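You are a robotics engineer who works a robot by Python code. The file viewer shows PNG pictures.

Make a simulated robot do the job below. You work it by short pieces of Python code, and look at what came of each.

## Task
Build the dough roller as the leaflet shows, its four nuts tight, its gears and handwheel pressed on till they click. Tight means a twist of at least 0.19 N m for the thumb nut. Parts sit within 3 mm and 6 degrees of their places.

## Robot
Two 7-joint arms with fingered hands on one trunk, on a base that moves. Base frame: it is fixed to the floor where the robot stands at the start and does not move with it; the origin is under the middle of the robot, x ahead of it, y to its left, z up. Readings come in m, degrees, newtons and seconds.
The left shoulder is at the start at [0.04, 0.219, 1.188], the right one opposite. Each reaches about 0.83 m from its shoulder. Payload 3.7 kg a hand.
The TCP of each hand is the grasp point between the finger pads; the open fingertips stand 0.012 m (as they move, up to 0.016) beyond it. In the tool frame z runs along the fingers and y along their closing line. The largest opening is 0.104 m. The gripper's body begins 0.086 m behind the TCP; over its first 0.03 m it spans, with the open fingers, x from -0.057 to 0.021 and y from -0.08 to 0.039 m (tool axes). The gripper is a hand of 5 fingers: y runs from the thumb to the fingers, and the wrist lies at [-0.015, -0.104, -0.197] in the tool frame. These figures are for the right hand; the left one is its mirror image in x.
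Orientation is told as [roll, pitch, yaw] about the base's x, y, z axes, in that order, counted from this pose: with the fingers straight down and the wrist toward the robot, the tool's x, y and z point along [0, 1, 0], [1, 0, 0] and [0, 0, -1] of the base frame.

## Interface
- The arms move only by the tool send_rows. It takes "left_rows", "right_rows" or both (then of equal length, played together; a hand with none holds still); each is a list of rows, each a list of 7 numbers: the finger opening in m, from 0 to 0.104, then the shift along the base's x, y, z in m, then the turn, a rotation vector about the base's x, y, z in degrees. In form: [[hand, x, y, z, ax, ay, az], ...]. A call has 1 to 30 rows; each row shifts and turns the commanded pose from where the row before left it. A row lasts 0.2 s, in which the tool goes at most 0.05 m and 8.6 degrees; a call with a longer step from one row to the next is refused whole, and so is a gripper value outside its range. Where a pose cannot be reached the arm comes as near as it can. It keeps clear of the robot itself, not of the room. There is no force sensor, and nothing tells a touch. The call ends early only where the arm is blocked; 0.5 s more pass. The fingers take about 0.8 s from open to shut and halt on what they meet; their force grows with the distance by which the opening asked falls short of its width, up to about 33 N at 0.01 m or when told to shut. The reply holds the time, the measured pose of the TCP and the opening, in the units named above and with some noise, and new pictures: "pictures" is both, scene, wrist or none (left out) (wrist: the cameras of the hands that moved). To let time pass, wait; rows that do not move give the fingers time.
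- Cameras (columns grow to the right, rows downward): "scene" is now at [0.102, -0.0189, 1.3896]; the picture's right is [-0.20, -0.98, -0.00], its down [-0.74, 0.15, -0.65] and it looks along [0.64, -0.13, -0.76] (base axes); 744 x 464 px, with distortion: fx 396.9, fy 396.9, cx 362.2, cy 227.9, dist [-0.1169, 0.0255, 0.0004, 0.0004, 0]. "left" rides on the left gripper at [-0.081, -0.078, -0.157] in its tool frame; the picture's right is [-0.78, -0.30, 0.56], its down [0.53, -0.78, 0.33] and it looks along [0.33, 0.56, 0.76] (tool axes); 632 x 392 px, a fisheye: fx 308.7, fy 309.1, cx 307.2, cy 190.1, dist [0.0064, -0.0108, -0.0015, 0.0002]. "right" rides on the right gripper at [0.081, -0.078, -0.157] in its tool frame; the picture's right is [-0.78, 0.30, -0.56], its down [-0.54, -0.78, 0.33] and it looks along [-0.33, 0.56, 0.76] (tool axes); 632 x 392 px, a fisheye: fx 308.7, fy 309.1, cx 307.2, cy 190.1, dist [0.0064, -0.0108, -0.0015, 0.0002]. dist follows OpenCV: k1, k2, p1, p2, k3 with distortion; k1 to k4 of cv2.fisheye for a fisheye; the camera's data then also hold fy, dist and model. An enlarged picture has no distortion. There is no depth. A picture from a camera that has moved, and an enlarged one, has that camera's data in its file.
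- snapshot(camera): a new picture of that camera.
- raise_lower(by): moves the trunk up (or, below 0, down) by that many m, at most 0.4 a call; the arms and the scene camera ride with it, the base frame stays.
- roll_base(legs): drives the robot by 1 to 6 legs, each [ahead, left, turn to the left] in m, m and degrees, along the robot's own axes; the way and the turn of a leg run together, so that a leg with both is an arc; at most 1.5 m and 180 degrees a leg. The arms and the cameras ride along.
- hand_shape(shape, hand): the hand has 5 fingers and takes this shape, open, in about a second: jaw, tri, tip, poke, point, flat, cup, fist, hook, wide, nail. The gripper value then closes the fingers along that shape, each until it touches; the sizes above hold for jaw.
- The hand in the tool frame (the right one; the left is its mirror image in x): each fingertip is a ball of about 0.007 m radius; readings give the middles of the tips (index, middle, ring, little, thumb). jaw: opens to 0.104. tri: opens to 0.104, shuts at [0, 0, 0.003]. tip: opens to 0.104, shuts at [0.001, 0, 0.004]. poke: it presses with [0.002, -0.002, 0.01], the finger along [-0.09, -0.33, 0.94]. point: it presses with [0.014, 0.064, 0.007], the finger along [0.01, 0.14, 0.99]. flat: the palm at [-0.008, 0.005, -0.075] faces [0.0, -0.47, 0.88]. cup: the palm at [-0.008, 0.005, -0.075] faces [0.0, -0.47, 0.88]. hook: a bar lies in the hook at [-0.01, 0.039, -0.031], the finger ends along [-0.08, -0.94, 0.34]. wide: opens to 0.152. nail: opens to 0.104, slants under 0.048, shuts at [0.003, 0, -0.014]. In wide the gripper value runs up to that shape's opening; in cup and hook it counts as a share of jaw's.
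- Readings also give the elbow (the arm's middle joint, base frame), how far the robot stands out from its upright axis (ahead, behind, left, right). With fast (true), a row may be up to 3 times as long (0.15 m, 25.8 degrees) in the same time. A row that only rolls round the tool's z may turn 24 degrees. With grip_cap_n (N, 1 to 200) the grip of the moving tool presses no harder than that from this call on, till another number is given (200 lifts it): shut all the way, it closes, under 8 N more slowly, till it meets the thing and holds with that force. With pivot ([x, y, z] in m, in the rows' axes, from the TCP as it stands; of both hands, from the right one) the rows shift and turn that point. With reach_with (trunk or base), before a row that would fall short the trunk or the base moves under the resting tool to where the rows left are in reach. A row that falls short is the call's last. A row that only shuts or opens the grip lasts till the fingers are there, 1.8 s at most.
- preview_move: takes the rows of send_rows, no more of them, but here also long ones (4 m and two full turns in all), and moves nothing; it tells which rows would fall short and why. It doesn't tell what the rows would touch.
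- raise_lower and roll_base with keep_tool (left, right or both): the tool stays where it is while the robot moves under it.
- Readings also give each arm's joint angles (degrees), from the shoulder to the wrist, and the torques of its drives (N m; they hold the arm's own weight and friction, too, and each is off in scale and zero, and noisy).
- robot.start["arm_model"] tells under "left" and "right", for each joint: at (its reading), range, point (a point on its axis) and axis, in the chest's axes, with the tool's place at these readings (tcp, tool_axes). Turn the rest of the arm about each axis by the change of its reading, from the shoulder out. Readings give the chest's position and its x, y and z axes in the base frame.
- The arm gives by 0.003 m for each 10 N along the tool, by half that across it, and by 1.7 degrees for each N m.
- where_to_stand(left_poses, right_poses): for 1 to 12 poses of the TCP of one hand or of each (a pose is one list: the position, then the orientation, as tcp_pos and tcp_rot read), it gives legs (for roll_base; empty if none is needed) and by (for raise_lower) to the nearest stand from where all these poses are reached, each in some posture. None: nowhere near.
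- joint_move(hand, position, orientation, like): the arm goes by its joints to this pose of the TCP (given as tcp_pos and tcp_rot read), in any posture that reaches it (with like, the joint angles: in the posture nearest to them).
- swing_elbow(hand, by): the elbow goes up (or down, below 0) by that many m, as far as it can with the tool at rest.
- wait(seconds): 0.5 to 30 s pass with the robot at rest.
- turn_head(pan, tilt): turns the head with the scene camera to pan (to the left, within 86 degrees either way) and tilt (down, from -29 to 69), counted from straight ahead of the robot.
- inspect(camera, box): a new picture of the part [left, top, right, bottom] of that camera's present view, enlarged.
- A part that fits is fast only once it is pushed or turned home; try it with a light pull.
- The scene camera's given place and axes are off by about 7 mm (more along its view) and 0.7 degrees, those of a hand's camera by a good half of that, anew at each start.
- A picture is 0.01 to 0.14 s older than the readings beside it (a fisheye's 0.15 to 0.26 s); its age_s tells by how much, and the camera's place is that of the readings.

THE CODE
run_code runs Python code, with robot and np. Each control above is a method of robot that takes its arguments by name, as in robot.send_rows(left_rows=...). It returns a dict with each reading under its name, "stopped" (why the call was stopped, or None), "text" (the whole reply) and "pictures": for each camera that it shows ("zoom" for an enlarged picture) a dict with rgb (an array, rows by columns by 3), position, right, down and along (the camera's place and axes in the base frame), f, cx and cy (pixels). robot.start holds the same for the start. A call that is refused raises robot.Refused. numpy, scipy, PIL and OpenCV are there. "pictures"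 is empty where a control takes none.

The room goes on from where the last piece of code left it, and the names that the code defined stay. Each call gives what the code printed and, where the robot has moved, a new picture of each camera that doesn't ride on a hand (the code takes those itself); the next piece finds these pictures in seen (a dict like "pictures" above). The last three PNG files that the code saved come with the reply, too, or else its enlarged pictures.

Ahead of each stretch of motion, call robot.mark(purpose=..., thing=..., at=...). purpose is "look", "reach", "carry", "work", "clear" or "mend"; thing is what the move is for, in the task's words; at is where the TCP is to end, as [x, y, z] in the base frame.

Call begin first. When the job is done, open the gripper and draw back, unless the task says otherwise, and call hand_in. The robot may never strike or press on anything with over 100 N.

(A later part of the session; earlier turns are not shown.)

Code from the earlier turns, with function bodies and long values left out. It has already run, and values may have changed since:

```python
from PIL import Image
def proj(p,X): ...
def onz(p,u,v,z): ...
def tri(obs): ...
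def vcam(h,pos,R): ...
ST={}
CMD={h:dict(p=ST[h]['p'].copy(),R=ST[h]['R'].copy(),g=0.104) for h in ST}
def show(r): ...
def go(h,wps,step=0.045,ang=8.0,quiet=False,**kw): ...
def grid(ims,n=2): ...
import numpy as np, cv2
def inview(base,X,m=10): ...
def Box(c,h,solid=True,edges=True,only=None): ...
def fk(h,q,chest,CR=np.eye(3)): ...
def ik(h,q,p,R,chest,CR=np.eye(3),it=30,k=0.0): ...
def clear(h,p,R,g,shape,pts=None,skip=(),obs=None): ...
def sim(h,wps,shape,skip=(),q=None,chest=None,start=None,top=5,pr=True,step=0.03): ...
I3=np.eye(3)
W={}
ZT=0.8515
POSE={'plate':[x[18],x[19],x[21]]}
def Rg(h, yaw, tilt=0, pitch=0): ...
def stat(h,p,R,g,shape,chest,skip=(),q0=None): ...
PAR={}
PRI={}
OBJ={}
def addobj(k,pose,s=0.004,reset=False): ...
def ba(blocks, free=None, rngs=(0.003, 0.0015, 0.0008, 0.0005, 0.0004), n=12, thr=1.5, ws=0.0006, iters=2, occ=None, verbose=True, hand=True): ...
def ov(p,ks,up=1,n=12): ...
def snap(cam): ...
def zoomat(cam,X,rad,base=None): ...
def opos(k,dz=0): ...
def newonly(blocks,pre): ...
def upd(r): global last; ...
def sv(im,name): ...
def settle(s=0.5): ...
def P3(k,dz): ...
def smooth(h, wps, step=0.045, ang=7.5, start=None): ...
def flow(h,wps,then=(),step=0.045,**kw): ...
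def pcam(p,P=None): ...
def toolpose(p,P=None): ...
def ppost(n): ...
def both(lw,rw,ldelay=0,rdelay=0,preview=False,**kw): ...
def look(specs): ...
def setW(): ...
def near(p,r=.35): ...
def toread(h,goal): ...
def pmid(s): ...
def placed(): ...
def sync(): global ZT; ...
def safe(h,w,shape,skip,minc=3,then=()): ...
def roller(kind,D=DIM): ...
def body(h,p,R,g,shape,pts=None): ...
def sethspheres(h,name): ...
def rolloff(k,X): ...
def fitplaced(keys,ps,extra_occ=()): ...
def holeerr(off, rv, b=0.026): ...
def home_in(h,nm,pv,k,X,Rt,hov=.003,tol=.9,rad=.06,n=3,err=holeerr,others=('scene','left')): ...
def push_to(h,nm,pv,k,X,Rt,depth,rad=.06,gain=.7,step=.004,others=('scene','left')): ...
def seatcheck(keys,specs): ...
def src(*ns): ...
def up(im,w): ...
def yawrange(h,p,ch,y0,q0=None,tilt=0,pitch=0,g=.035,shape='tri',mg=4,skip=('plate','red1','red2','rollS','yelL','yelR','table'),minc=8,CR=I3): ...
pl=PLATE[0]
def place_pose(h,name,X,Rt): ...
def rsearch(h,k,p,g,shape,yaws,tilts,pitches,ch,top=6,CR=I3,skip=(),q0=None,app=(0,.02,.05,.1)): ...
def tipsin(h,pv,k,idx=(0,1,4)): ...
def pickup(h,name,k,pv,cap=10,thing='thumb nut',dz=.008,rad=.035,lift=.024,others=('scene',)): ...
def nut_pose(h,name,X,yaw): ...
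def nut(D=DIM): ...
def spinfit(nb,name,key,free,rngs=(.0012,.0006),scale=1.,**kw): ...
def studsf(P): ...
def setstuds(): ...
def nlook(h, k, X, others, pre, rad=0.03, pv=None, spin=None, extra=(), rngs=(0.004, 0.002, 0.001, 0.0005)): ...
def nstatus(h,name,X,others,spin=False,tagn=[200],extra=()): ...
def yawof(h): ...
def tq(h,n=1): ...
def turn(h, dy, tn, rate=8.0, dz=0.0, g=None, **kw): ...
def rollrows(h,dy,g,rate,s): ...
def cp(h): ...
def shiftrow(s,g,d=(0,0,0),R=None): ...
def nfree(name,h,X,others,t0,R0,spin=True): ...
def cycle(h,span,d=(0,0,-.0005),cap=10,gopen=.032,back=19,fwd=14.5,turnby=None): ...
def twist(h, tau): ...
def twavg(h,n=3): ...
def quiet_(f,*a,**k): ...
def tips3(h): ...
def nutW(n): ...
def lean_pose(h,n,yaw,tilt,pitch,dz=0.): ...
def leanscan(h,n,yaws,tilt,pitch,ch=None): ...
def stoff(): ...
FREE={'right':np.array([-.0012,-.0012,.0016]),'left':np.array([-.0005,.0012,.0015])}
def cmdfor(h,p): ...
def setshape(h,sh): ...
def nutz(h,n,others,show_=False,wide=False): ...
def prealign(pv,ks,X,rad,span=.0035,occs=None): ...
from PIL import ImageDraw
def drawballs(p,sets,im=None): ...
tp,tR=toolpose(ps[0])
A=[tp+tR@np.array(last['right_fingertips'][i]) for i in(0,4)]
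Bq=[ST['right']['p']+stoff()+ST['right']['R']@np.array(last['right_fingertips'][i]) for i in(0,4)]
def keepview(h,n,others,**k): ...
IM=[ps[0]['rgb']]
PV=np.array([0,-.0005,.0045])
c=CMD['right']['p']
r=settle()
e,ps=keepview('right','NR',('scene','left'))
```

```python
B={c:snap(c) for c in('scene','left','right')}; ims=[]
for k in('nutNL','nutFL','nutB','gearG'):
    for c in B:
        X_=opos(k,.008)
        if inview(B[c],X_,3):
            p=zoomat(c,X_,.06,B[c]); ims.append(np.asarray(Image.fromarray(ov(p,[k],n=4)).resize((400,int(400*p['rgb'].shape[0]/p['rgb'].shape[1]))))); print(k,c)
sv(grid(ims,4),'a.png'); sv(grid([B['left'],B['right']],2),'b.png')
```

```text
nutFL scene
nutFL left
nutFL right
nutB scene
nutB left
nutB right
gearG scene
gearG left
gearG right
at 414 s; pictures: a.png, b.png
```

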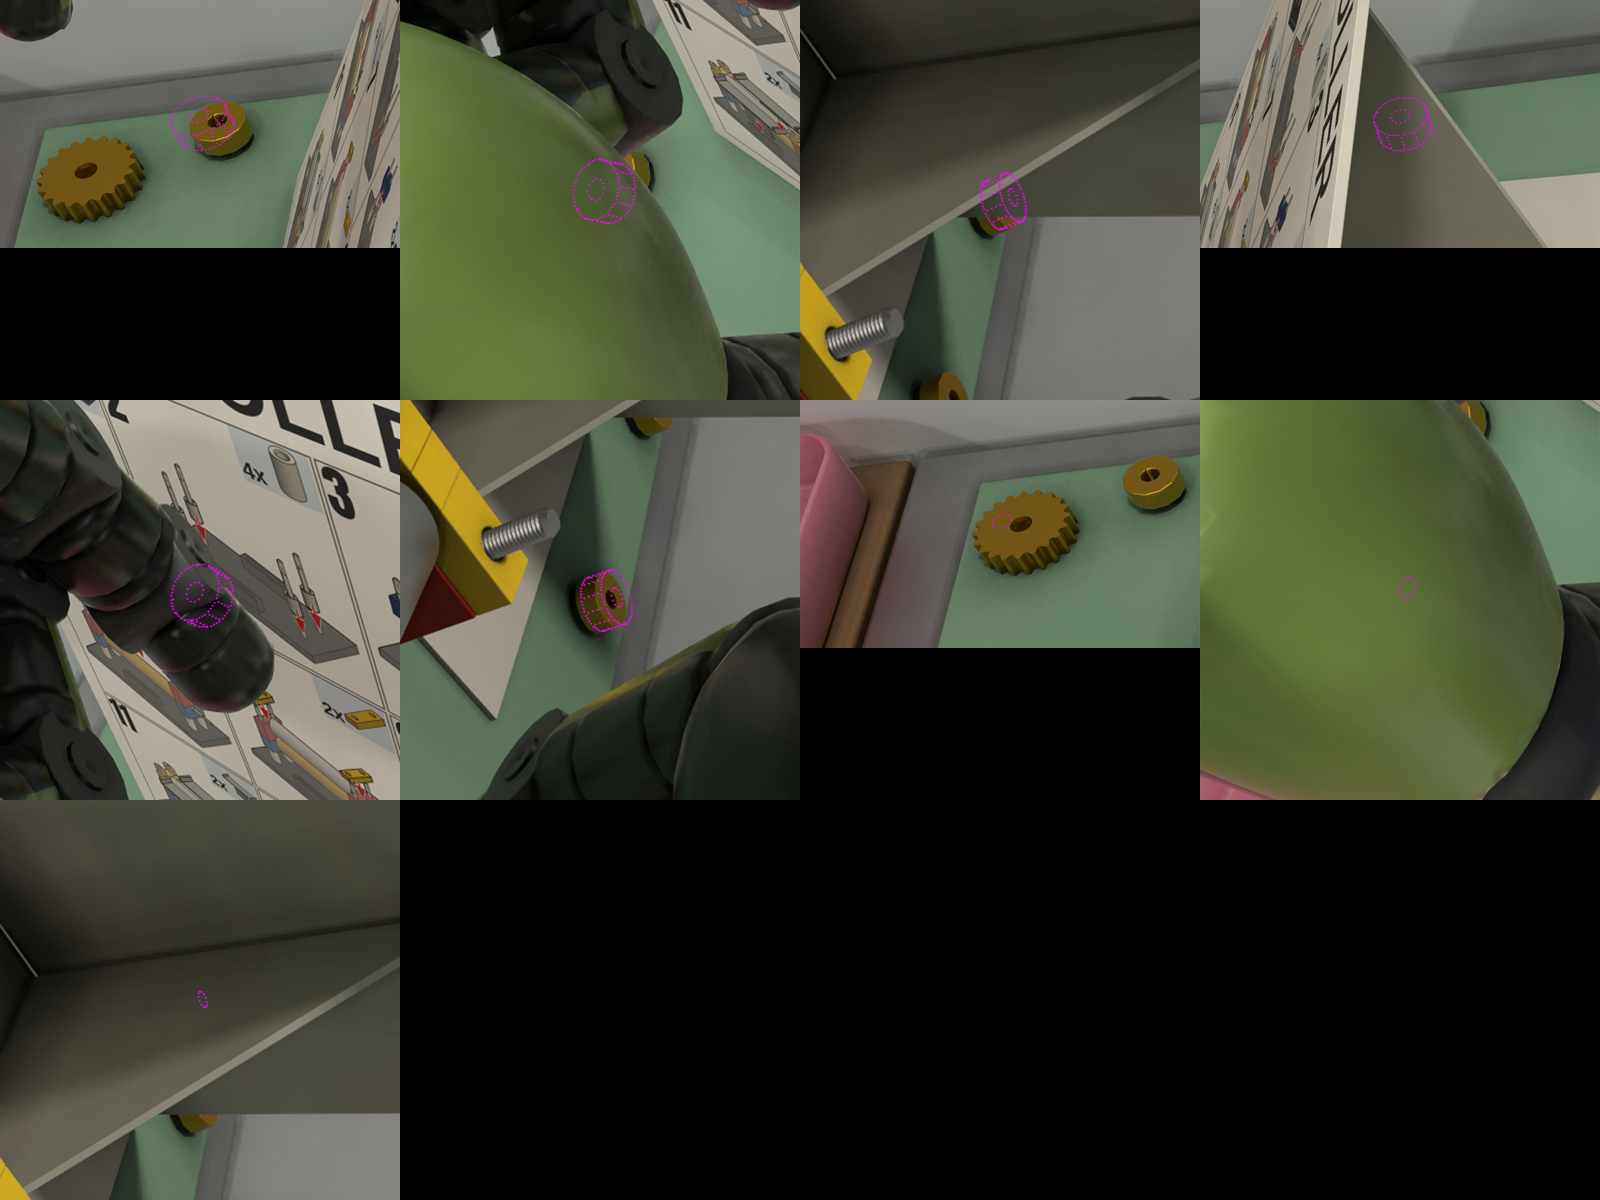

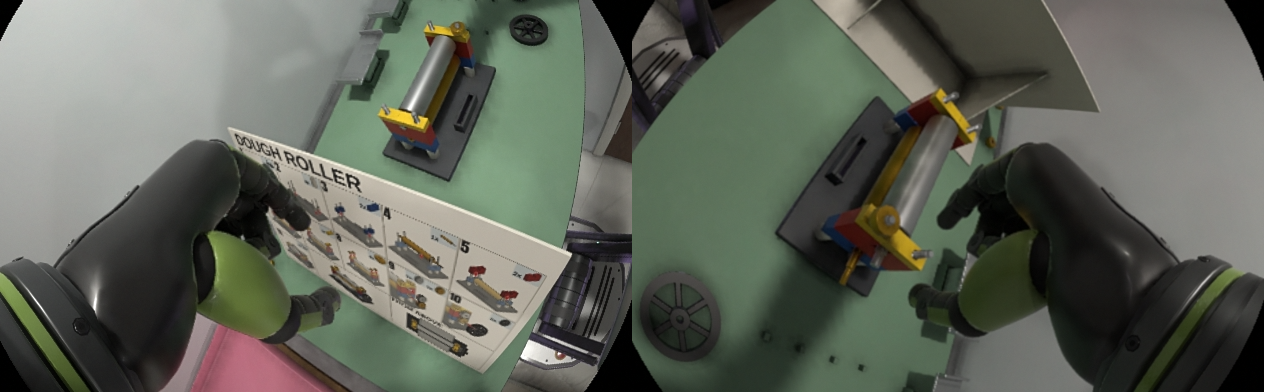

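```python
addobj('nutFL',[.855,.242,0],.006,True); addobj('nutB',[.848,.108,0],.006,True)
for k in('nutFL','nutB'): PRI[k+'.a']=(0,15)
specs=[('scene',[.855,.242,ZT+.008],.03,['nutFL']),('right',[.848,.108,ZT+.008],.03,['nutB']),('scene',opos(pl,.04),.13,[pl]),('right',opos(pl,.04),.11,[pl]),('right',pmid('L'),.05,['studs']),('right',pmid('R'),.05,['studs']),('scene',pmid('L'),.05,['studs']),('scene',opos('tray1'),.08,['tray1']),('scene',opos('wheel'),.06,['wheel']),('right',opos('wheel'),.06,['wheel'])]
B,ps,nb=look(specs)
for p in ps: p['occ']=placed()
ba(nb,free=newonly(nb,['nutFL.x','nutFL.y','nutB.x','nutB.y']),rngs=(.005,.003,.0015,.0008),n=6); print([round(PAR[m],4) for m in('nutFL.x','nutFL.y','nutB.x','nutB.y')])
zs=zoomat('scene',[.86,.24,ZT+.02],.11,B['scene']); zr=zoomat('right',[.85,.11,ZT+.1],.17,B['right']); zl=zoomat('left',[.8,.1,1.08],.1,snap('left'))
def drawpts(p,pts,col='red',im=None):
    im=Image.fromarray(np.asarray(p['rgb'] if im is None else im).astype('uint8')); d=ImageDraw.Draw(im); cc=dict(p); cc.update(pcam(p))
    for X_ in pts:
        u=np.array(proj(cc,np.array(X_))).ravel(); d.ellipse([u[0]-1.5,u[1]-1.5,u[0]+1.5,u[1]+1.5],fill=col)
    return np.asarray(im)
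print(W['backwall'])
wl=[[.91,y,ZT] for y in np.arange(-.1,.4,.02)]
_,t,R=W['board']; bd=[t+R@np.array([.208,0,z]) for z in np.linspace(0,-.308,20)]
sv(grid([drawpts(p,bd,'cyan',drawpts(p,wl)) for p in(zs,zr,zl)]+[ov(ps[0],['nutFL'],n=4)],2),'a.png')
```

```text
[('nutFL', 'scene', 161, 0.21), ('nutB', 'right', 160, 0.23), ('plate3', 'scene', 177, 0.19), ('plate3', 'right', 130, 0.22), ('studs', 'right', 54, 0.05), ('studs', 'right', 50, 0.06), ('studs', 'scene', 60, 0.11), ('tray1', 'scene', 86, 0.45), ('wheel', 'scene', 79, 0.16), ('wheel', 'right', 87, 1.0)]
[0.8538, 0.2414, 0.8469, 0.106]
([{'k': 'box', 'c': array([0.5, 0. , 1. ]), 'h': array([0.5, 3. , 2. ]), 'solid': True, 'edges': True, 'only': None}], array([ 0.909, -0.64 ,  0.   ]), array([[ 1.    ,  0.0052,  0.    ],
       [-0.0052,  1.    ,  0.    ],
       [ 0.    ,  0.    ,  1.    ]]))
at 414 s; pictures: a.png
```

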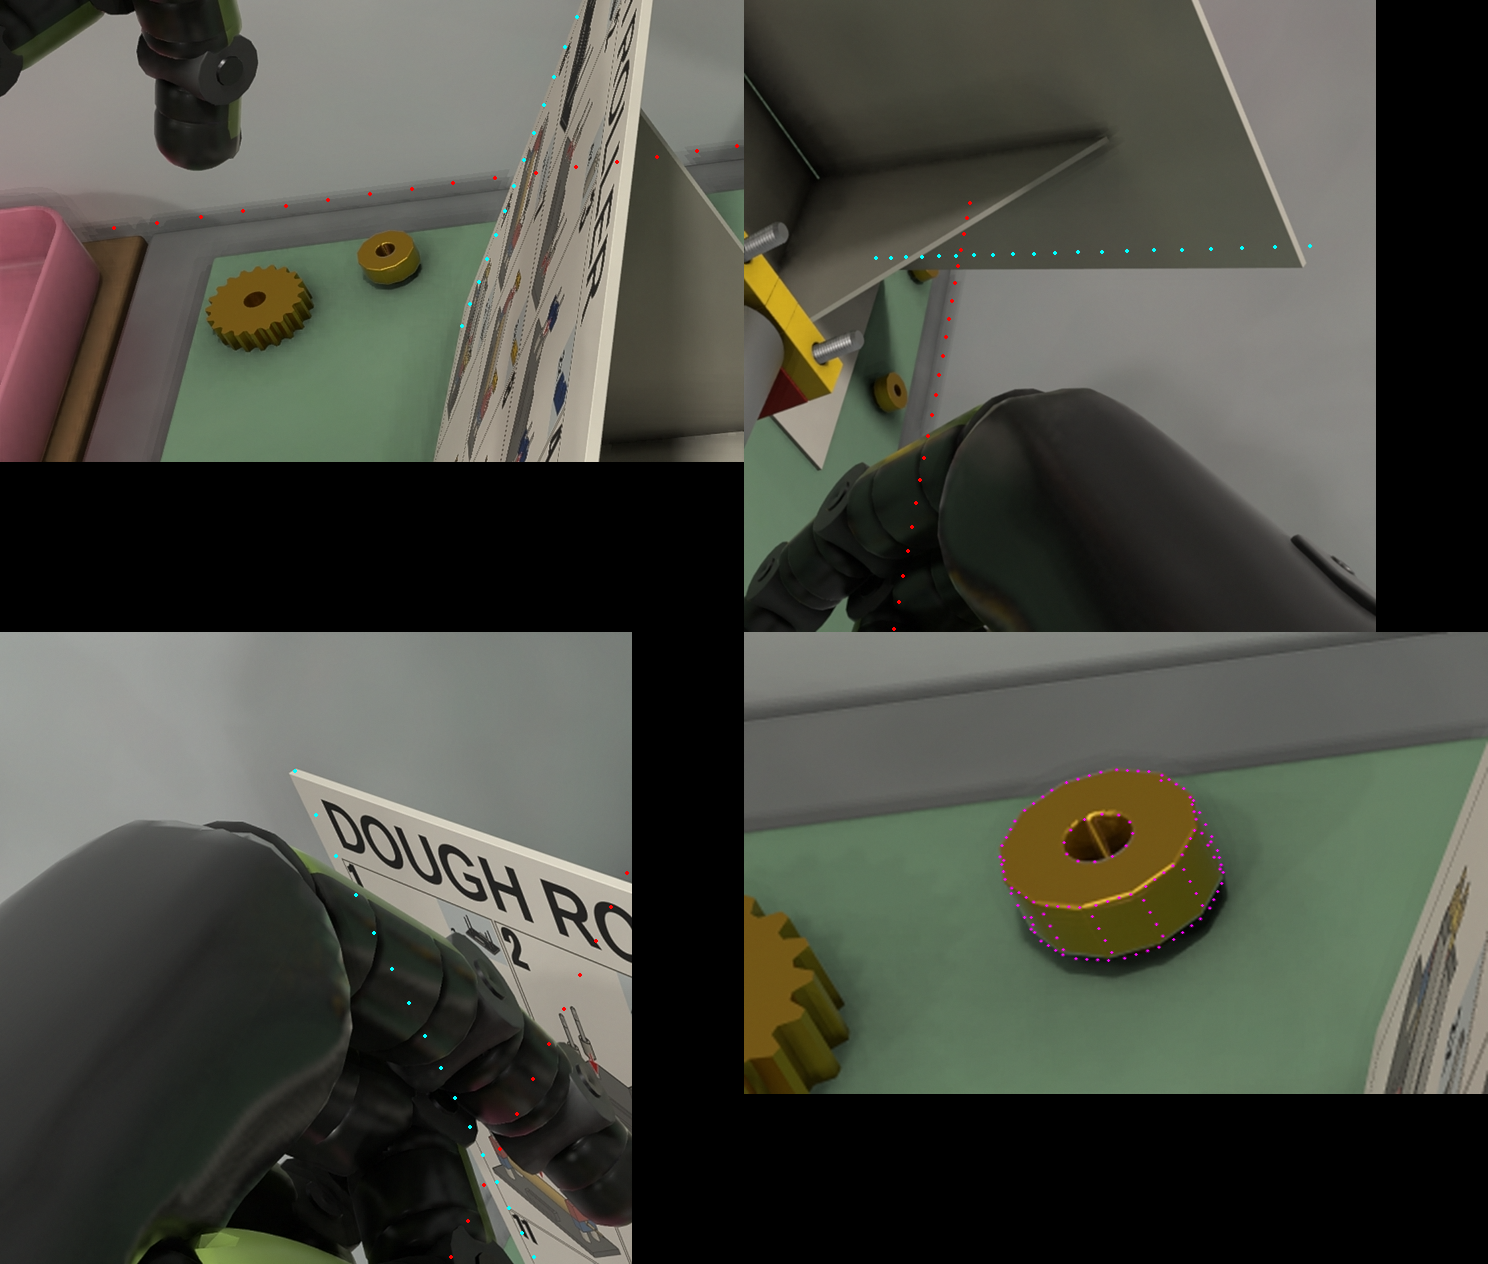

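```python
def cc_(p): c=dict(p); c.update(pcam(p)); return c
zs2=zoomat('scene',[.803,.058,1.125],.03,B['scene']); zr2=zoomat('right',[.81,.055,1.125],.03,B['right']); zl2=zoomat('left',[.803,.058,1.125],.03,snap('left'))
sv(grid([zs2,zr2,zl2],2),'a.png')
print(tri([(cc_(zr),561,264),(cc_(zl),292,141)]),onz(cc_(zs),467,301,ZT),onz(cc_(zr),77,469,ZT+.002),W['board'][1]+W['board'][2]@np.array([.208,0,0]),W['board'][1]+W['board'][2]@np.array([.208,0,-.308]))
print(W['board'][2])
```

```text
(array([0.8105, 0.0554, 1.1222]), [0.0001009417760721193, 0.00010094177607209169]) [0.8287 0.2074 0.8562] [0.8081 0.0145 0.8582] [0.8021 0.0563 1.1266] [0.8116 0.2075 0.8585]
[[ 0.9981  0.0542 -0.0308]
 [-0.0623  0.869  -0.4908]
 [ 0.0002  0.4918  0.8707]]
at 414 s; pictures: a.png
```

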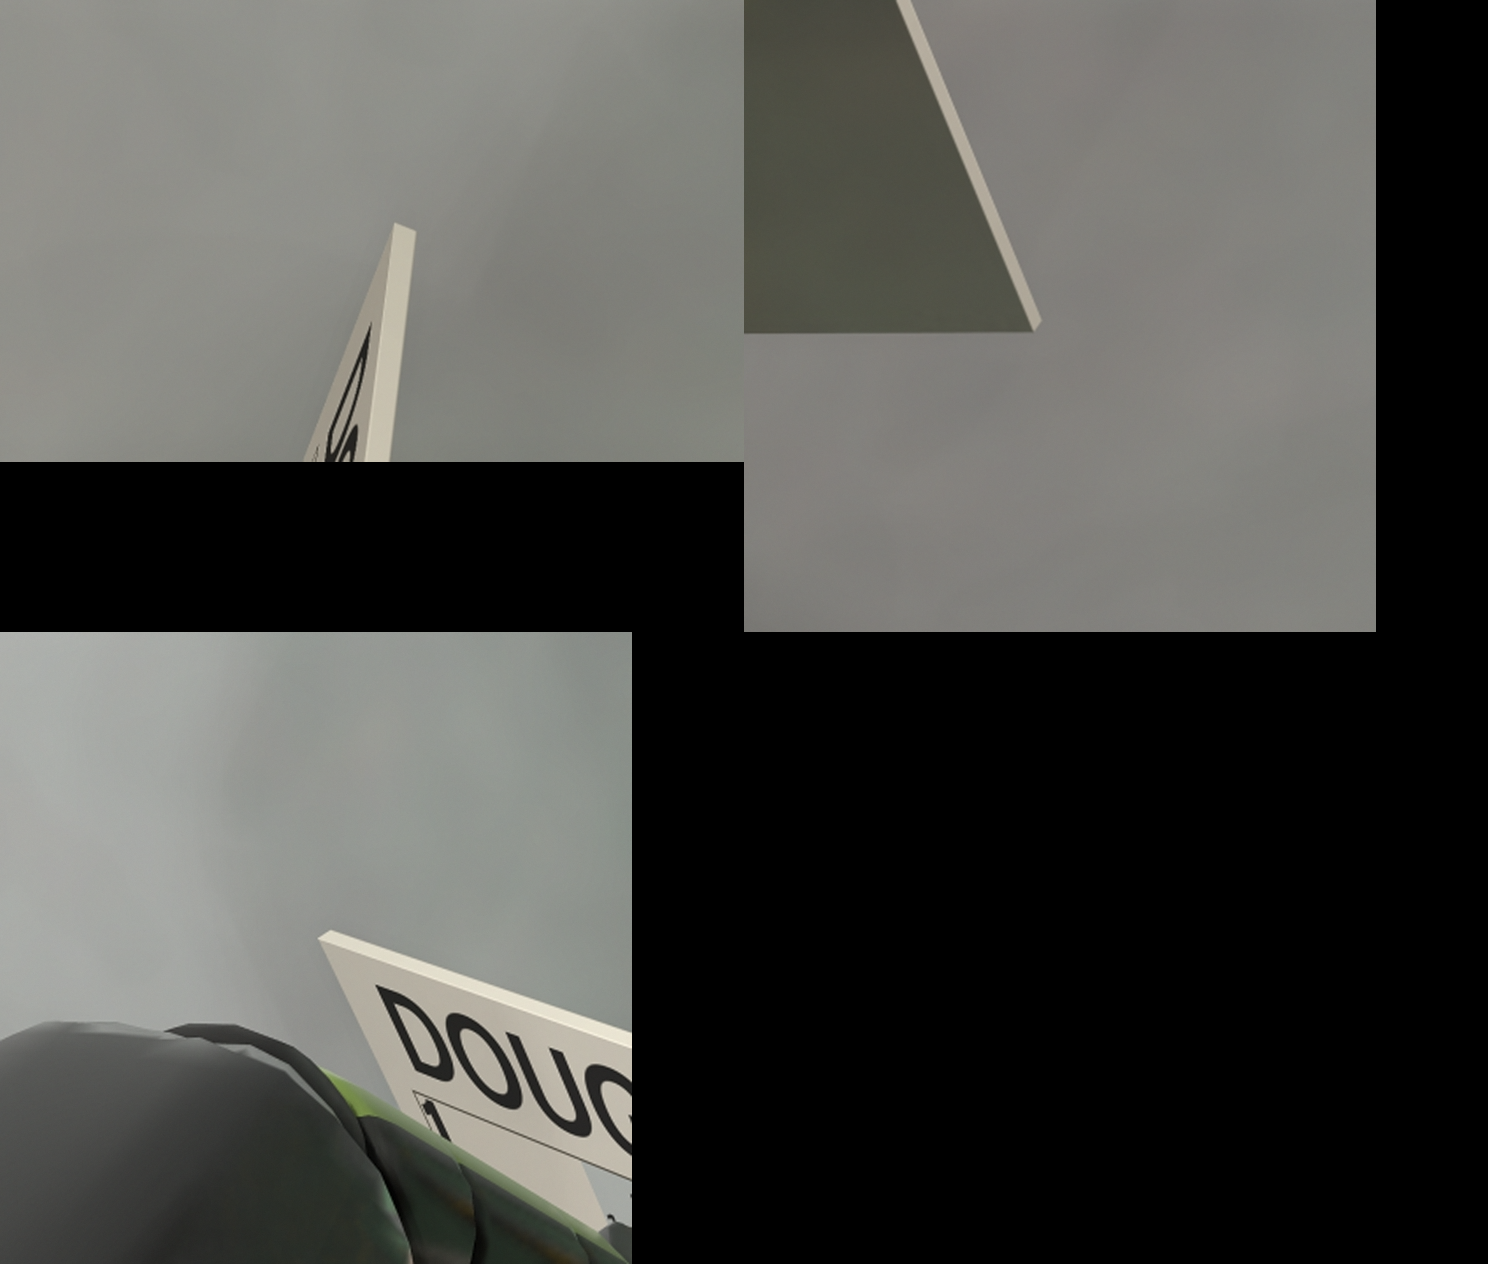

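```python
b=W['board'][0][0]; W['board']=([Box([.0045,-.002,-.154],[.2125,.003,.154])],W['board'][1],W['board'][2])
sync(); POSE['gearG']=[.8385,.2995,0]; setW()
def rs2(h,k,yaws,tilts,pitches,ch,g=.036,top=8,CR=I3,q0=None,X=None,appd=None):
    rg=np.array(robot.start['arm_model'][h]['range']); out=[]; q0=last[h+'_joint angles'] if q0 is None else q0; ch=np.array(ch,float)
    X=P3(k,.0105) if X is None else X; obs={q:v for q,v in near(X).items() if q not in(k,'table')}
    for y in yaws:
        for t in tilts:
            for pi in pitches:
                R=Rg(h,y,t,pi); p=X-R@np.array([0,-.0005,.0045]); cl=min(clear(h,p+[0,0,a],R,g,'tip',obs=obs)[0] for a in(0,.02))
                if cl[0]<3: continue
                q,e=ik(h,q0,p,R,ch,CR,it=50); m=np.minimum(q-rg[:,0],rg[:,1]-q); m[3]=min(m[3],q[3]-15)
                if e>.001: continue
                c2=clear(h,p,R,g,'tip',fk(h,q,ch,CR)[2],(k,'table'))[0]
                out.append((round(float(min(cl[0],c2[0],25)+min(m.min(),12)-.08*abs(t)-.5*abs(pi)),1),y,t,pi,min(cl,c2),np.round(q).tolist()))
    out.sort(reverse=True)
    for o in out[:top]: print(o)
    return out
ch=last['chest position']
print('B right'); o=rs2('right','nutB',range(30,130,15),(0,10,20,30,40),(0,6),ch)
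print('B left'); o=rs2('left','nutB',range(-130,0,15),(-15,0,10,20),(0,6),ch,top=4)
print('FL'); o=rs2('left','nutFL',range(-120,80,15),(0,15,30),(0,),ch,top=6)
print('NL'); o=rs2('left','nutNL',range(-150,-40,15),(-15,0,),(0,),ch,top=5)
```

```text
B right
(8.8, 120, 40, 6, (3, 'board', 'palm'), [64.0, -3.0, -54.0, 27.0, 102.0, -59.0, -127.0])
B left
FL
(27.0, 45, 0, 0, (15, 'board', 'thumb'), [85.0, 22.0, -106.0, 63.0, 55.0, -73.0, 98.0])
(23.0, 0, 0, 0, (11, 'backwall', 'index'), [84.0, 35.0, -104.0, 71.0, 60.0, -45.0, 54.0])
(22.8, -45, 15, 0, (12, 'backwall', 'little'), [82.0, 38.0, -102.0, 69.0, 83.0, -33.0, -14.0])
(21.8, -30, 15, 0, (11, 'backwall', 'palm'), [84.0, 36.0, -105.0, 73.0, 63.0, -38.0, 19.0])
(18.8, -60, 15, 0, (8, 'gearG', 'thumbtip'), [79.0, 37.0, -95.0, 62.0, 104.0, -38.0, -49.0])
(18.8, -90, 15, 0, (8, 'gearG', 'thumbtip'), [76.0, 27.0, -84.0, 35.0, 122.0, -64.0, -100.0])
NL
(29.8, -105, -15, 0, (19, 'board', 'index'), [78.0, 85.0, -111.0, 131.0, 110.0, -62.0, -68.0])
(28.5, -120, 0, 0, (21, 'board', 'little'), [79.0, 90.0, -111.0, 137.0, 105.0, -60.0, -86.0])
(26.3, -105, 0, 0, (21, 'board', 'index'), [80.0, 96.0, -114.0, 139.0, 103.0, -53.0, -78.0])
(24.0, -135, 0, 0, (15, 'board', 'little'), [78.0, 84.0, -108.0, 135.0, 106.0, -68.0, -94.0])
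(23.7, -150, 0, 0, (14, 'board', 'little'), [76.0, 78.0, -106.0, 134.0, 105.0, -75.0, -101.0])
at 414 s; pictures: none, as the robot has not moved
```

```python
X_=P3('nutB',.0105); obs={q:W[q] for q in('board','gusset','backwall','table')}
for pi in(0,10,20):
  for y in(30,60,75,90,105,120):
    row=[]
    for t in(-15,0,10,20,35,50):
        R=Rg('right',y,t,pi); p=X_-R@np.array([0,-.0005,.0045]); cl=[c for c in clear('right',p,R,.036,'tip',obs=obs) if not(c[1]=='table' and 'tip' in c[2])][0]; row.append(f'{cl[0]:4d} {cl[1][:3]}/{cl[2][:6]:6s}')
    print(pi,y,' | '.join(row))
```

```text
0 30  -28 boa/camera |  -16 boa/camera |  -31 boa/flange |  -44 gus/flange |  -38 boa/flange |  -29 gus/flange
0 60  -18 bac/palm   |  -26 gus/camera |   -6 gus/camera |   -7 boa/palm   |  -43 gus/flange |  -41 gus/flange
0 75  -17 bac/palm   |    3 bac/little |   -6 gus/camera |   -9 boa/palm   |  -20 gus/flange |  -38 gus/flange
0 90  -46 bac/flange |    5 bac/flange |   -2 boa/palm   |   -2 boa/palm   |   -2 boa/palm   |  -20 gus/flange
0 105  -71 bac/flange |  -21 bac/flange |    1 boa/palm   |    1 boa/palm   |   -3 boa/palm   |    6 boa/palm  
0 120  -89 bac/flange |  -44 bac/flange |  -14 bac/flange |    4 boa/palm   |    2 boa/palm   |    5 gus/index 
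10 30  -28 gus/camera |  -26 boa/camera |  -28 gus/flange |  -45 gus/flange |  -43 boa/flange |  -41 boa/flange
10 60  -11 bac/little |   -4 gus/camera |    6 gus/camera |   -4 boa/palm   |  -32 gus/flange |  -34 gus/flange
10 75  -14 bac/palm   |    7 bac/little |    7 boa/palm   |    1 boa/palm   |   -9 gus/flange |  -42 gus/flange
10 90  -46 bac/flange |    5 bac/flange |    9 boa/palm   |    9 boa/palm   |    8 boa/palm   |   -8 gus/flange
10 105  -79 bac/flange |  -30 bac/flange |    4 bac/flange |   13 boa/palm   |   11 boa/palm   |   15 gus/index 
10 120 -105 bac/flange |  -61 bac/flange |  -31 bac/flange |    0 bac/flange |   13 gus/indext |   11 gus/index 
20 30   -4 gus/camera |   -9 boa/camera |  -28 gus/flange |  -34 gus/flange |  -36 gus/flange |  -46 boa/flange
20 60   -5 bac/little |   11 gus/thumb  |    9 gus/thumb  |    4 gus/flange |  -34 gus/flange |  -27 gus/flange
20 75  -11 bac/palm   |   11 bac/little |   16 gus/thumb  |   14 boa/palm   |   -4 gus/flange |  -32 gus/flange
20 90  -46 bac/flange |    5 bac/flange |   22 bac/little |   22 boa/palm   |   16 gus/thumb  |    0 gus/camera
20 105  -86 bac/flange |  -37 bac/flange |   -3 bac/flange |   21 gus/indext |   21 gus/indext |   15 gus/thumb 
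20 120 -118 bac/flange |  -76 bac/flange |  -45 bac/flange |  -14 bac/flange |   16 gus/indext |   16 gus/indext
at 414 s; pictures: none, as the robot has not moved
```

```python
ph=P3('nutNL',.09)
w=[([.5,.27,1.15],Rg('left',-70),None),(ph+[.02,.02,.06],Rg('left',-112),None),(ph,Rg('left',-120),.04)]
safe('left',w+[(P3('nutNL',.016),None,None)],'tip',('nutNL',),minc=1)
robot.mark(purpose='reach',thing='thumb nut',at=P3('nutNL',.015).round(4).tolist())
r=flow('left',w,quiet=True); r=settle(); show(r); print(r['left_joint angles'])
addobj('nutNL',POSE['nutNL'],.005,True); PRI['nutNL.a']=(0,15)
def fitnut(h,k,cams=(),rad=.03):
    B,ps,nb=look([(c,opos(k,.008),rad,[k]) for c in(h,)+tuple(cams)])
    fr=lambda m:m.startswith(k+'.') or (m.startswith('v(') and newonly(nb,[])(m))
    ba(nb,free=lambda m:fr(m) and m!=k+'.a',rngs=(.006,.003,.0015),n=5,verbose=False); spinfit(nb,k,k+'.a',fr); ba(nb,free=fr,rngs=(.0008,.0005),n=5)
    tp,tR=toolpose(B[h]); print([round(PAR[k+q],4) for q in('.x','.y','.a')],'in tool',(tR.T@(opos(k,.0105)-tp)*1000).round(1)); sv(grid([ov(p,[k],n=4) for p in ps],2),'a.png'); return B[h]
pv=fitnut('left','nutNL')
```

```text
left n 26 ikerr 0.000 q [  83.   90. -115.  137.  106.  -60.  -87.] elbow [0.26 0.56 1.18] [(4, 'table', 'thumbtip', 25), (22, 'board', 'little', 25), (33, 'gusset', 'indextip', 25), (63, 'pink', 'thumb', 25), (281, 'plate', 'indextip', 0)]
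left [0.382  0.2752 0.9477] [   0.    -0.2 -120.2] gap 0.04 err [ 0.7 -0.3  1.5]
right [ 0.5852 -0.2784  1.0669] [-14.8   0.2  85.2] gap 0.0414 err [-1.9  0.1  3.3]
[91.4, 95.4, -102.7, 141.8, 117.9, -74.4, -80.6]
[('nutNL', 'left', 140, 0.09)]
[0.3835, 0.2769, 24.2636] in tool [-0.2 -0.9 79.9]
at 418 s; pictures: scene, a.png
```

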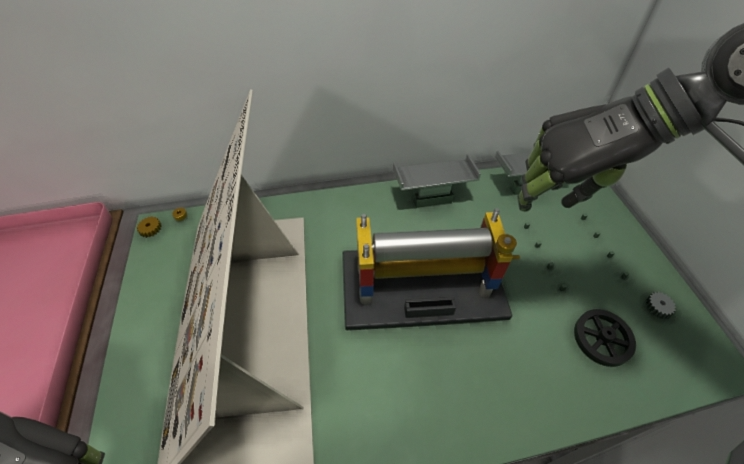

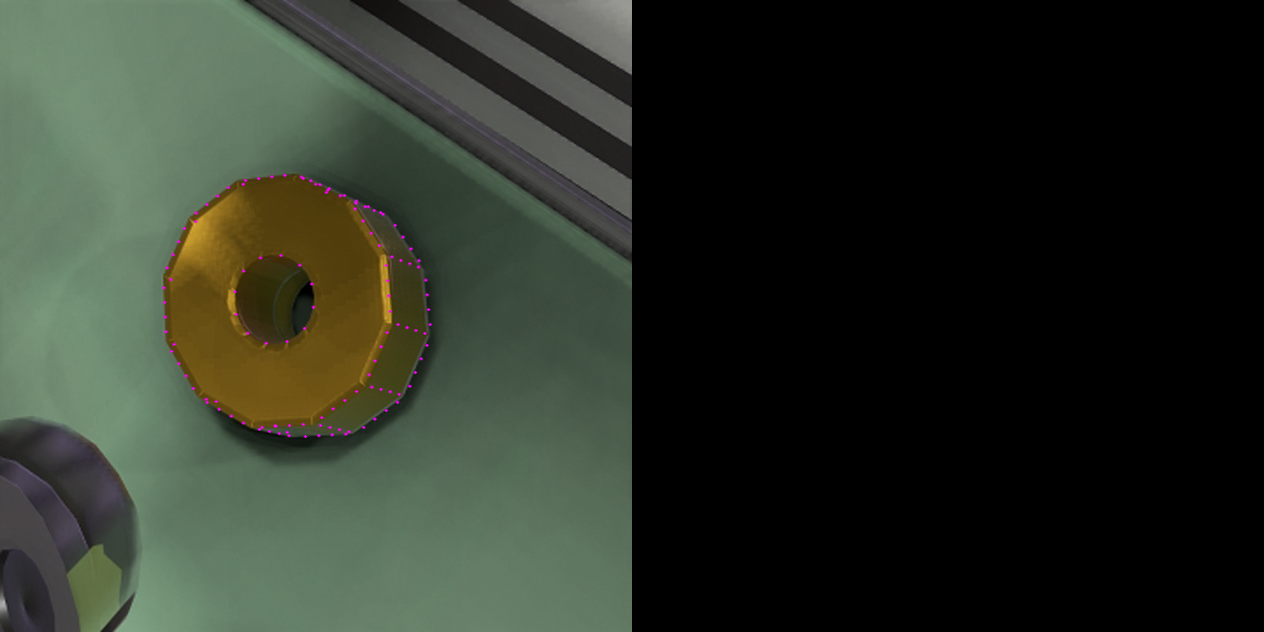

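```python
def goal_for(h,pv,k,loc,tl,R):
    tp,tR=toolpose(pv); _,t,Ro=OBJ[k][0](PAR); return pv['st'][h]['p']+(t+Ro@np.array(loc,float)-R@np.array(tl,float)-tp)
def holdnut(name): PRI[name+'.r2']=(0,.1)
R=Rg('left',-110.7); goal=goal_for('left',pv,'nutNL',(0,0,.0098),(0,-.0005,.004),R); c=toread('left',goal)
r=flow('left',[(c+[0,0,.02],R,.037)],then=[(c,None,None,.008)],quiet=True); r=settle(); print((goal-ST['left']['p'])*1000,tips3('left'))
pv=fitnut('left','nutNL'); tp,tR=toolpose(pv); e=tR.T@(opos('nutNL',.0098)-tp)-[0,-.0005,.004]; print(e*1000)
if np.linalg.norm(e)>.0016:
    go('left',[(CMD['left']['p']+tR@e,None,None)],quiet=True); settle(); pv=fitnut('left','nutNL')
pv,k,ps=pickup('left','n2','nutNL',pv,others=()); sv(grid([ov(p,p['ks'],n=4) for p in ps],2),'b.png')
```

```text
[ 1.1288 -0.6934  0.5728] [[0.0002, 0.0247, 0.0038], [0.0092, -0.0039, -0.0461], [-0.0003, -0.0263, 0.004]]
[('nutNL', 'left', 136, 0.09)]
[0.3825, 0.2764, 23.4598] in tool [ 1.6 -0.2  3.1]
[ 1.6091  0.312  -0.1851]
[('nutNL', 'left', 135, 0.1)]
[0.3836, 0.2774, 23.4017] in tool [ 0.6 -0.   3.2]
tips [[0.0011, 0.0222, 0.0046], [0.0092, -0.0039, -0.0461], [0.0246, -0.0073, -0.0562], [0.0377, -0.0083, -0.0606], [-0.0004, -0.0193, 0.0032]] 0.0241
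[[0.0004, 0.0162, 0.0045], [0.0078, -0.0031, -0.0581], [0.0256, -0.0052, -0.0643], [0.0367, -0.006, -0.0699], [-0.0008, -0.0176, 0.0036]] (array([-0.0136, -0.0002]), np.float64(0.02156319457119786))
[ 0.5502 -0.037  13.6855]
[('n2@423.4', 'left', 287, 0.13)]
in hand [ 0.5091 -0.7301 15.271 ] [ 0.2902 -0.7334  0.    ] gap 0.0167
at 423 s; pictures: scene, a.png, b.png
```

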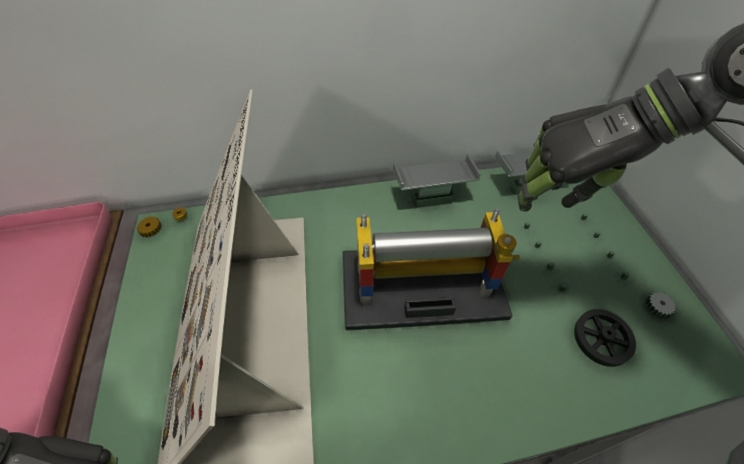

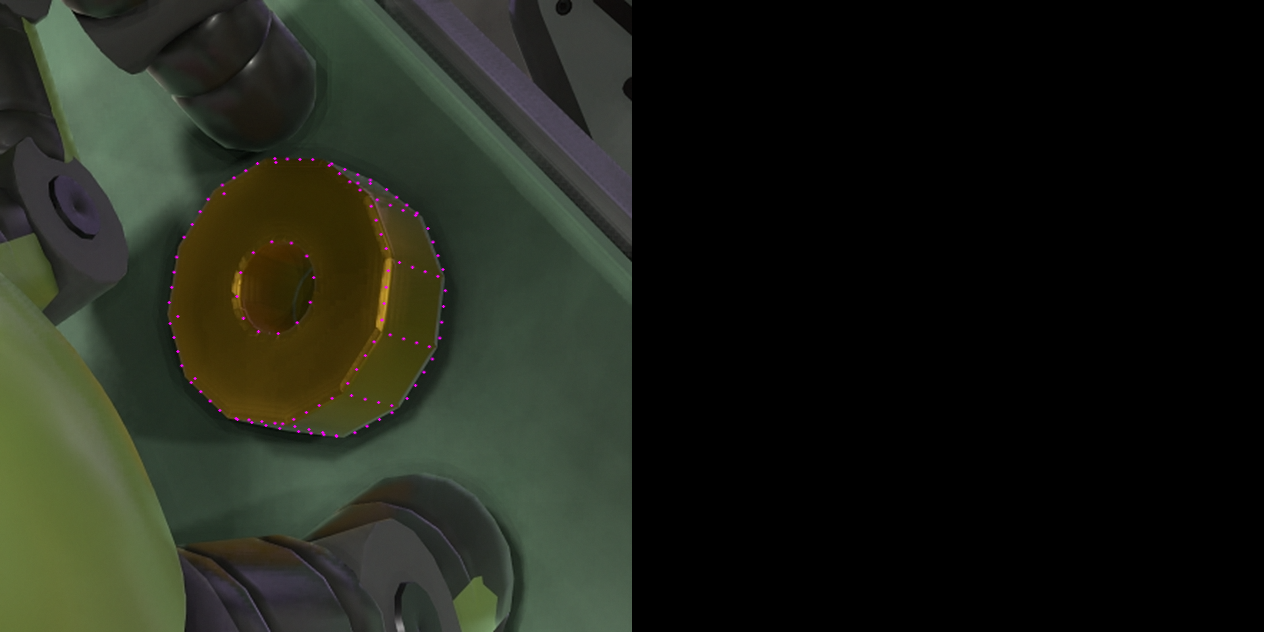

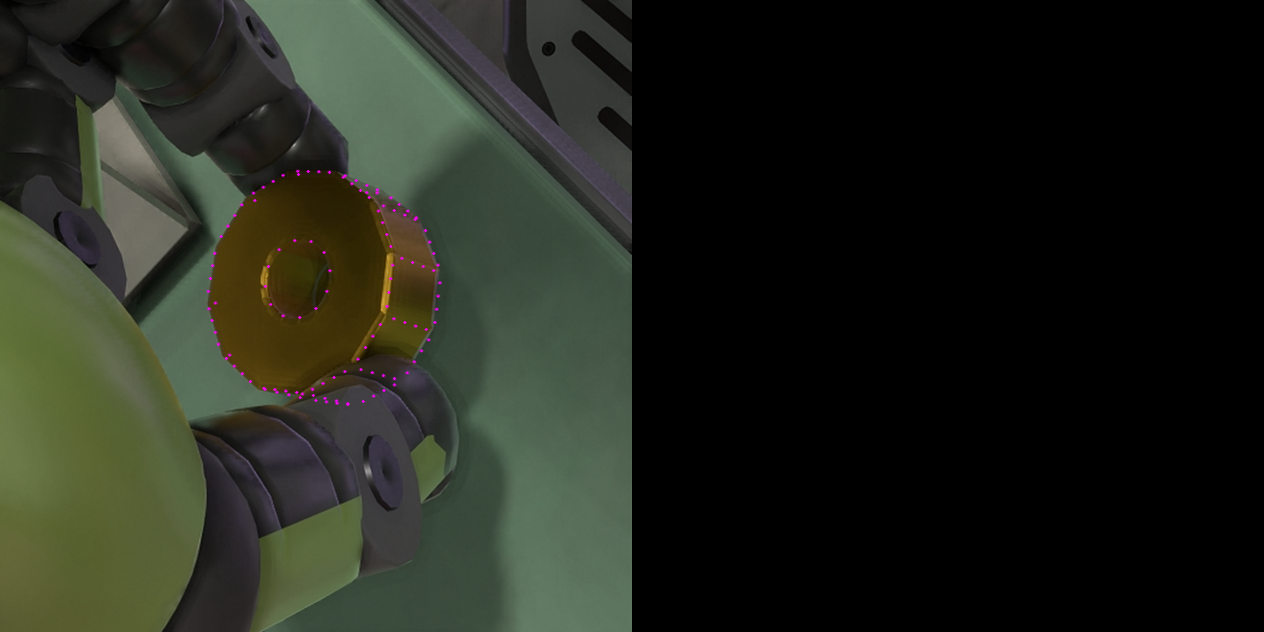

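```python
POSE.pop('nutNL'); W.pop('nutNL'); rg=np.array(robot.start['arm_model']['left']['range'])
def yawscan(h,n,yaws,q=None,sh='tip',g=.032):
    q=last[h+'_joint angles'] if q is None else q; rg=np.array(robot.start['arm_model'][h]['range'])
    for y in yaws:
        p=ppost(n)+[0,0,-.0206+.0145]; q,e,cl,pts=stat(h,p,Rg(h,y),g,sh,last['chest position'],skip=('nut@'+n,'yelL','yelR','red1','red2'),q0=q); m=np.minimum(q-rg[:,0],rg[:,1]-q)
        print(y,np.round(q),'margin',round(m.min()),round(e,4),cl[:3])
yawscan('left','NL',range(-120,90,15),q=[111,2,-111,107,65,-71,106])
for pos,y in(([.53,-.37,1.05],80),([.5,-.36,1.05],70)):
    v=vcam('right',np.array(pos),Rg('right',y)); print(np.round(proj(v,ppost('NL'))),np.round(proj(v,ppost('FL'))))
```

```text
-120 [ 95.  12. -96.  82. 126. -64. -58.] margin 35 0.0 [(11, 'plate', 'thumbtip'), (14, 'board', 'camera'), (19, 'rollS', 'indextip')]
-105 [  98.   15. -100.   90.  121.  -52.  -41.] margin 38 0.0 [(11, 'plate', 'thumbtip'), (15, 'rollS', 'indextip'), (21, 'board', 'camera')]
-90 [ 105.   17. -107.   98.  114.  -40.  -19.] margin 40 0.0 [(10, 'rollS', 'indextip'), (11, 'plate', 'thumbtip'), (17, 'board', 'flange')]
-75 [ 114.   15. -117.  104.  103.  -29.    9.] margin 30 0.0 [(6, 'rollS', 'indextip'), (11, 'plate', 'thumbtip'), (17, 'board', 'flange')]
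-60 [ 123.    9. -125.  109.   85.  -24.   47.] margin 22 0.0 [(4, 'rollS', 'indextip'), (11, 'plate', 'thumbtip'), (22, 'board', 'flange')]
-45 [ 125.    6. -125.  112.   71.  -32.   76.] margin 22 0.0001 [(2, 'rollS', 'indextip'), (11, 'plate', 'thumbtip'), (31, 'board', 'flange')]
-30 [ 126.    3. -123.  113.   69.  -43.   94.] margin 24 0.0 [(2, 'rollS', 'indextip'), (11, 'plate', 'thumbtip'), (43, 'rollG', 'indextip')]
-15 [ 126.   -2. -121.  111.   73.  -54.  107.] margin 21 0.0 [(5, 'rollS', 'indextip'), (8, 'plate', 'index'), (43, 'rollG', 'indextip')]
0 [ 126.   -6. -120.  108.   79.  -62.  117.] margin 17 0.0001 [(7, 'plate', 'index'), (10, 'rollS', 'indextip'), (45, 'rollG', 'indextip')]
15 [ 126.  -11. -119.  103.   87.  -70.  126.] margin 12 0.0 [(11, 'plate', 'thumbtip'), (15, 'rollS', 'indextip'), (47, 'rollG', 'indextip')]
30 [ 125.  -15. -118.   96.   95.  -78.  134.] margin 8 0.0 [(11, 'plate', 'thumbtip'), (16, 'rollS', 'indextip'), (50, 'rollG', 'indextip')]
45 [ 123.  -18. -118.   89.  102.  -85.  141.] margin 5 0.0 [(11, 'plate', 'thumbtip'), (19, 'rollS', 'indextip'), (53, 'rollG', 'indextip')]
60 [ 120.  -21. -118.   80.  108.  -92.  149.] margin 2 0.0 [(11, 'plate', 'thumbtip'), (18, 'rollS', 'thumbtip'), (51, 'rollG', 'thumbtip')]
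75 [ 116.  -23. -118.   72.  113.  -99.  157.] margin 0 0.0 [(11, 'plate', 'thumbtip'), (14, 'rollS', 'thumbtip'), (48, 'rollG', 'thumbtip')]
[368.  63.] [393.  86.]
[356.  52.] [382.  72.]
at 423 s; pictures: none, as the robot has not moved
```

```python
sethspheres('left','n2'); X=ppost('NL'); pN,RN=nut_pose('left','n2',X+[0,0,.007],45); pN=pN-FREE['left']; c=CMD['left']['p']
lw=smooth('left',[(c+[.03,.01,.12],Rg('left',-100),None),([.5,.24,1.17],Rg('left',-65),None),([.58,.06,1.195],Rg('left',-20),None),(pN+[0,0,.1],Rg('left',25),None),(pN+[0,0,.012],RN,None)])+[(pN,None,None,.007)]
rw=smooth('right',[([.53,-.37,1.05],Rg('right',80),None)])
sim('left',lw,'tip'); sim('right',rw,'tip'); print(len(lw),both(lw,rw,preview=True))
```

```text
left n 47 ikerr 0.000 q [ 117.  -14. -109.   88.   94.  -97.  140.] elbow [0.52 0.15 1.32] [(3, 'plate', 'held', 46), (22, 'yelL', 'held', 46), (28, 'rollS', 'held', 46), (34, 'red1', 'held', 46), (39, 'table', 'held', 0)]
right n 6 ikerr 0.000 q [ 57.  96. -48. 106. 130. -83. -68.] elbow [ 0.24 -0.51  1.21] [(52, 'plate', 'indextip', 0), (54, 'nut@NR', 'indextip', 0), (54, 'rightwall', 'upper', 2), (70, 'yelR', 'indextip', 0), (78, 'rollS', 'indextip', 0)]
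24 every row is in reach
at 423 s; pictures: scene
```

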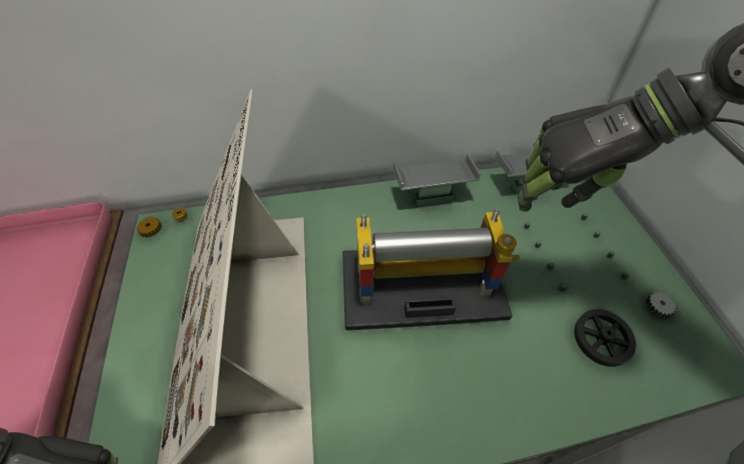

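```python
robot.mark(purpose='carry',thing='thumb nut',at=pN.round(4).tolist())
r=both(lw,rw); r=settle(); show(r); print(r['left_joint angles'],tips3('left'))
O=('scene','right')
nm,pv,k,ps,off,tl,slip=nstatus('left','n2',X,O,spin=True)
sv(grid([ov(p,p['ks'],n=5) for p in ps],2),'a.png')
```

```text
left [ 0.6118 -0.063   1.0239] [-0.1 -1.1 44.9] gap 0.0187 err [-0.8  1.7  1.8]
right [ 0.529  -0.3724  1.0521] [ 0.2 -0.1 80.3] gap 0.0414 err [-1.  -2.4  2.1]
[107.0, -10.5, -99.4, 90.1, 83.6, -108.0, 141.2] [[0.0002, 0.0168, 0.0038], [0.0089, -0.0033, -0.0583], [-0.0012, -0.0178, 0.0034]]
[('n2_21', 'l', 135, 0.1), ('studs', 'l', 9, 0.13), ('p_yel', 'l', 65, 0.13), ('studs', 'l', 39, 0.04), ('plate', 'l', 118, 0.28), ('n2_21', 's', 116, 0.12), ('studs', 's', 10, 0.08), ('p_yel', 's', 49, 0.12), ('studs', 's', 10, 0.05), ('plate', 's', 81, 0.28), ('n2_21', 'r', 66, 0.12), ('studs', 'r', 54, 0.07), ('p_yel', 'r', 83, 0.11), ('studs', 'r', 52, 0.06), ('plate', 'r', 112, 0.2)]
off [0.66 0.61 6.87] lean [-1.68  0.93] spin -176.1 in hand [-0.11 -0.93 14.68] slip [-0.62 -0.2  -0.59] gap 0.0187
at 430 s; pictures: scene, a.png
```

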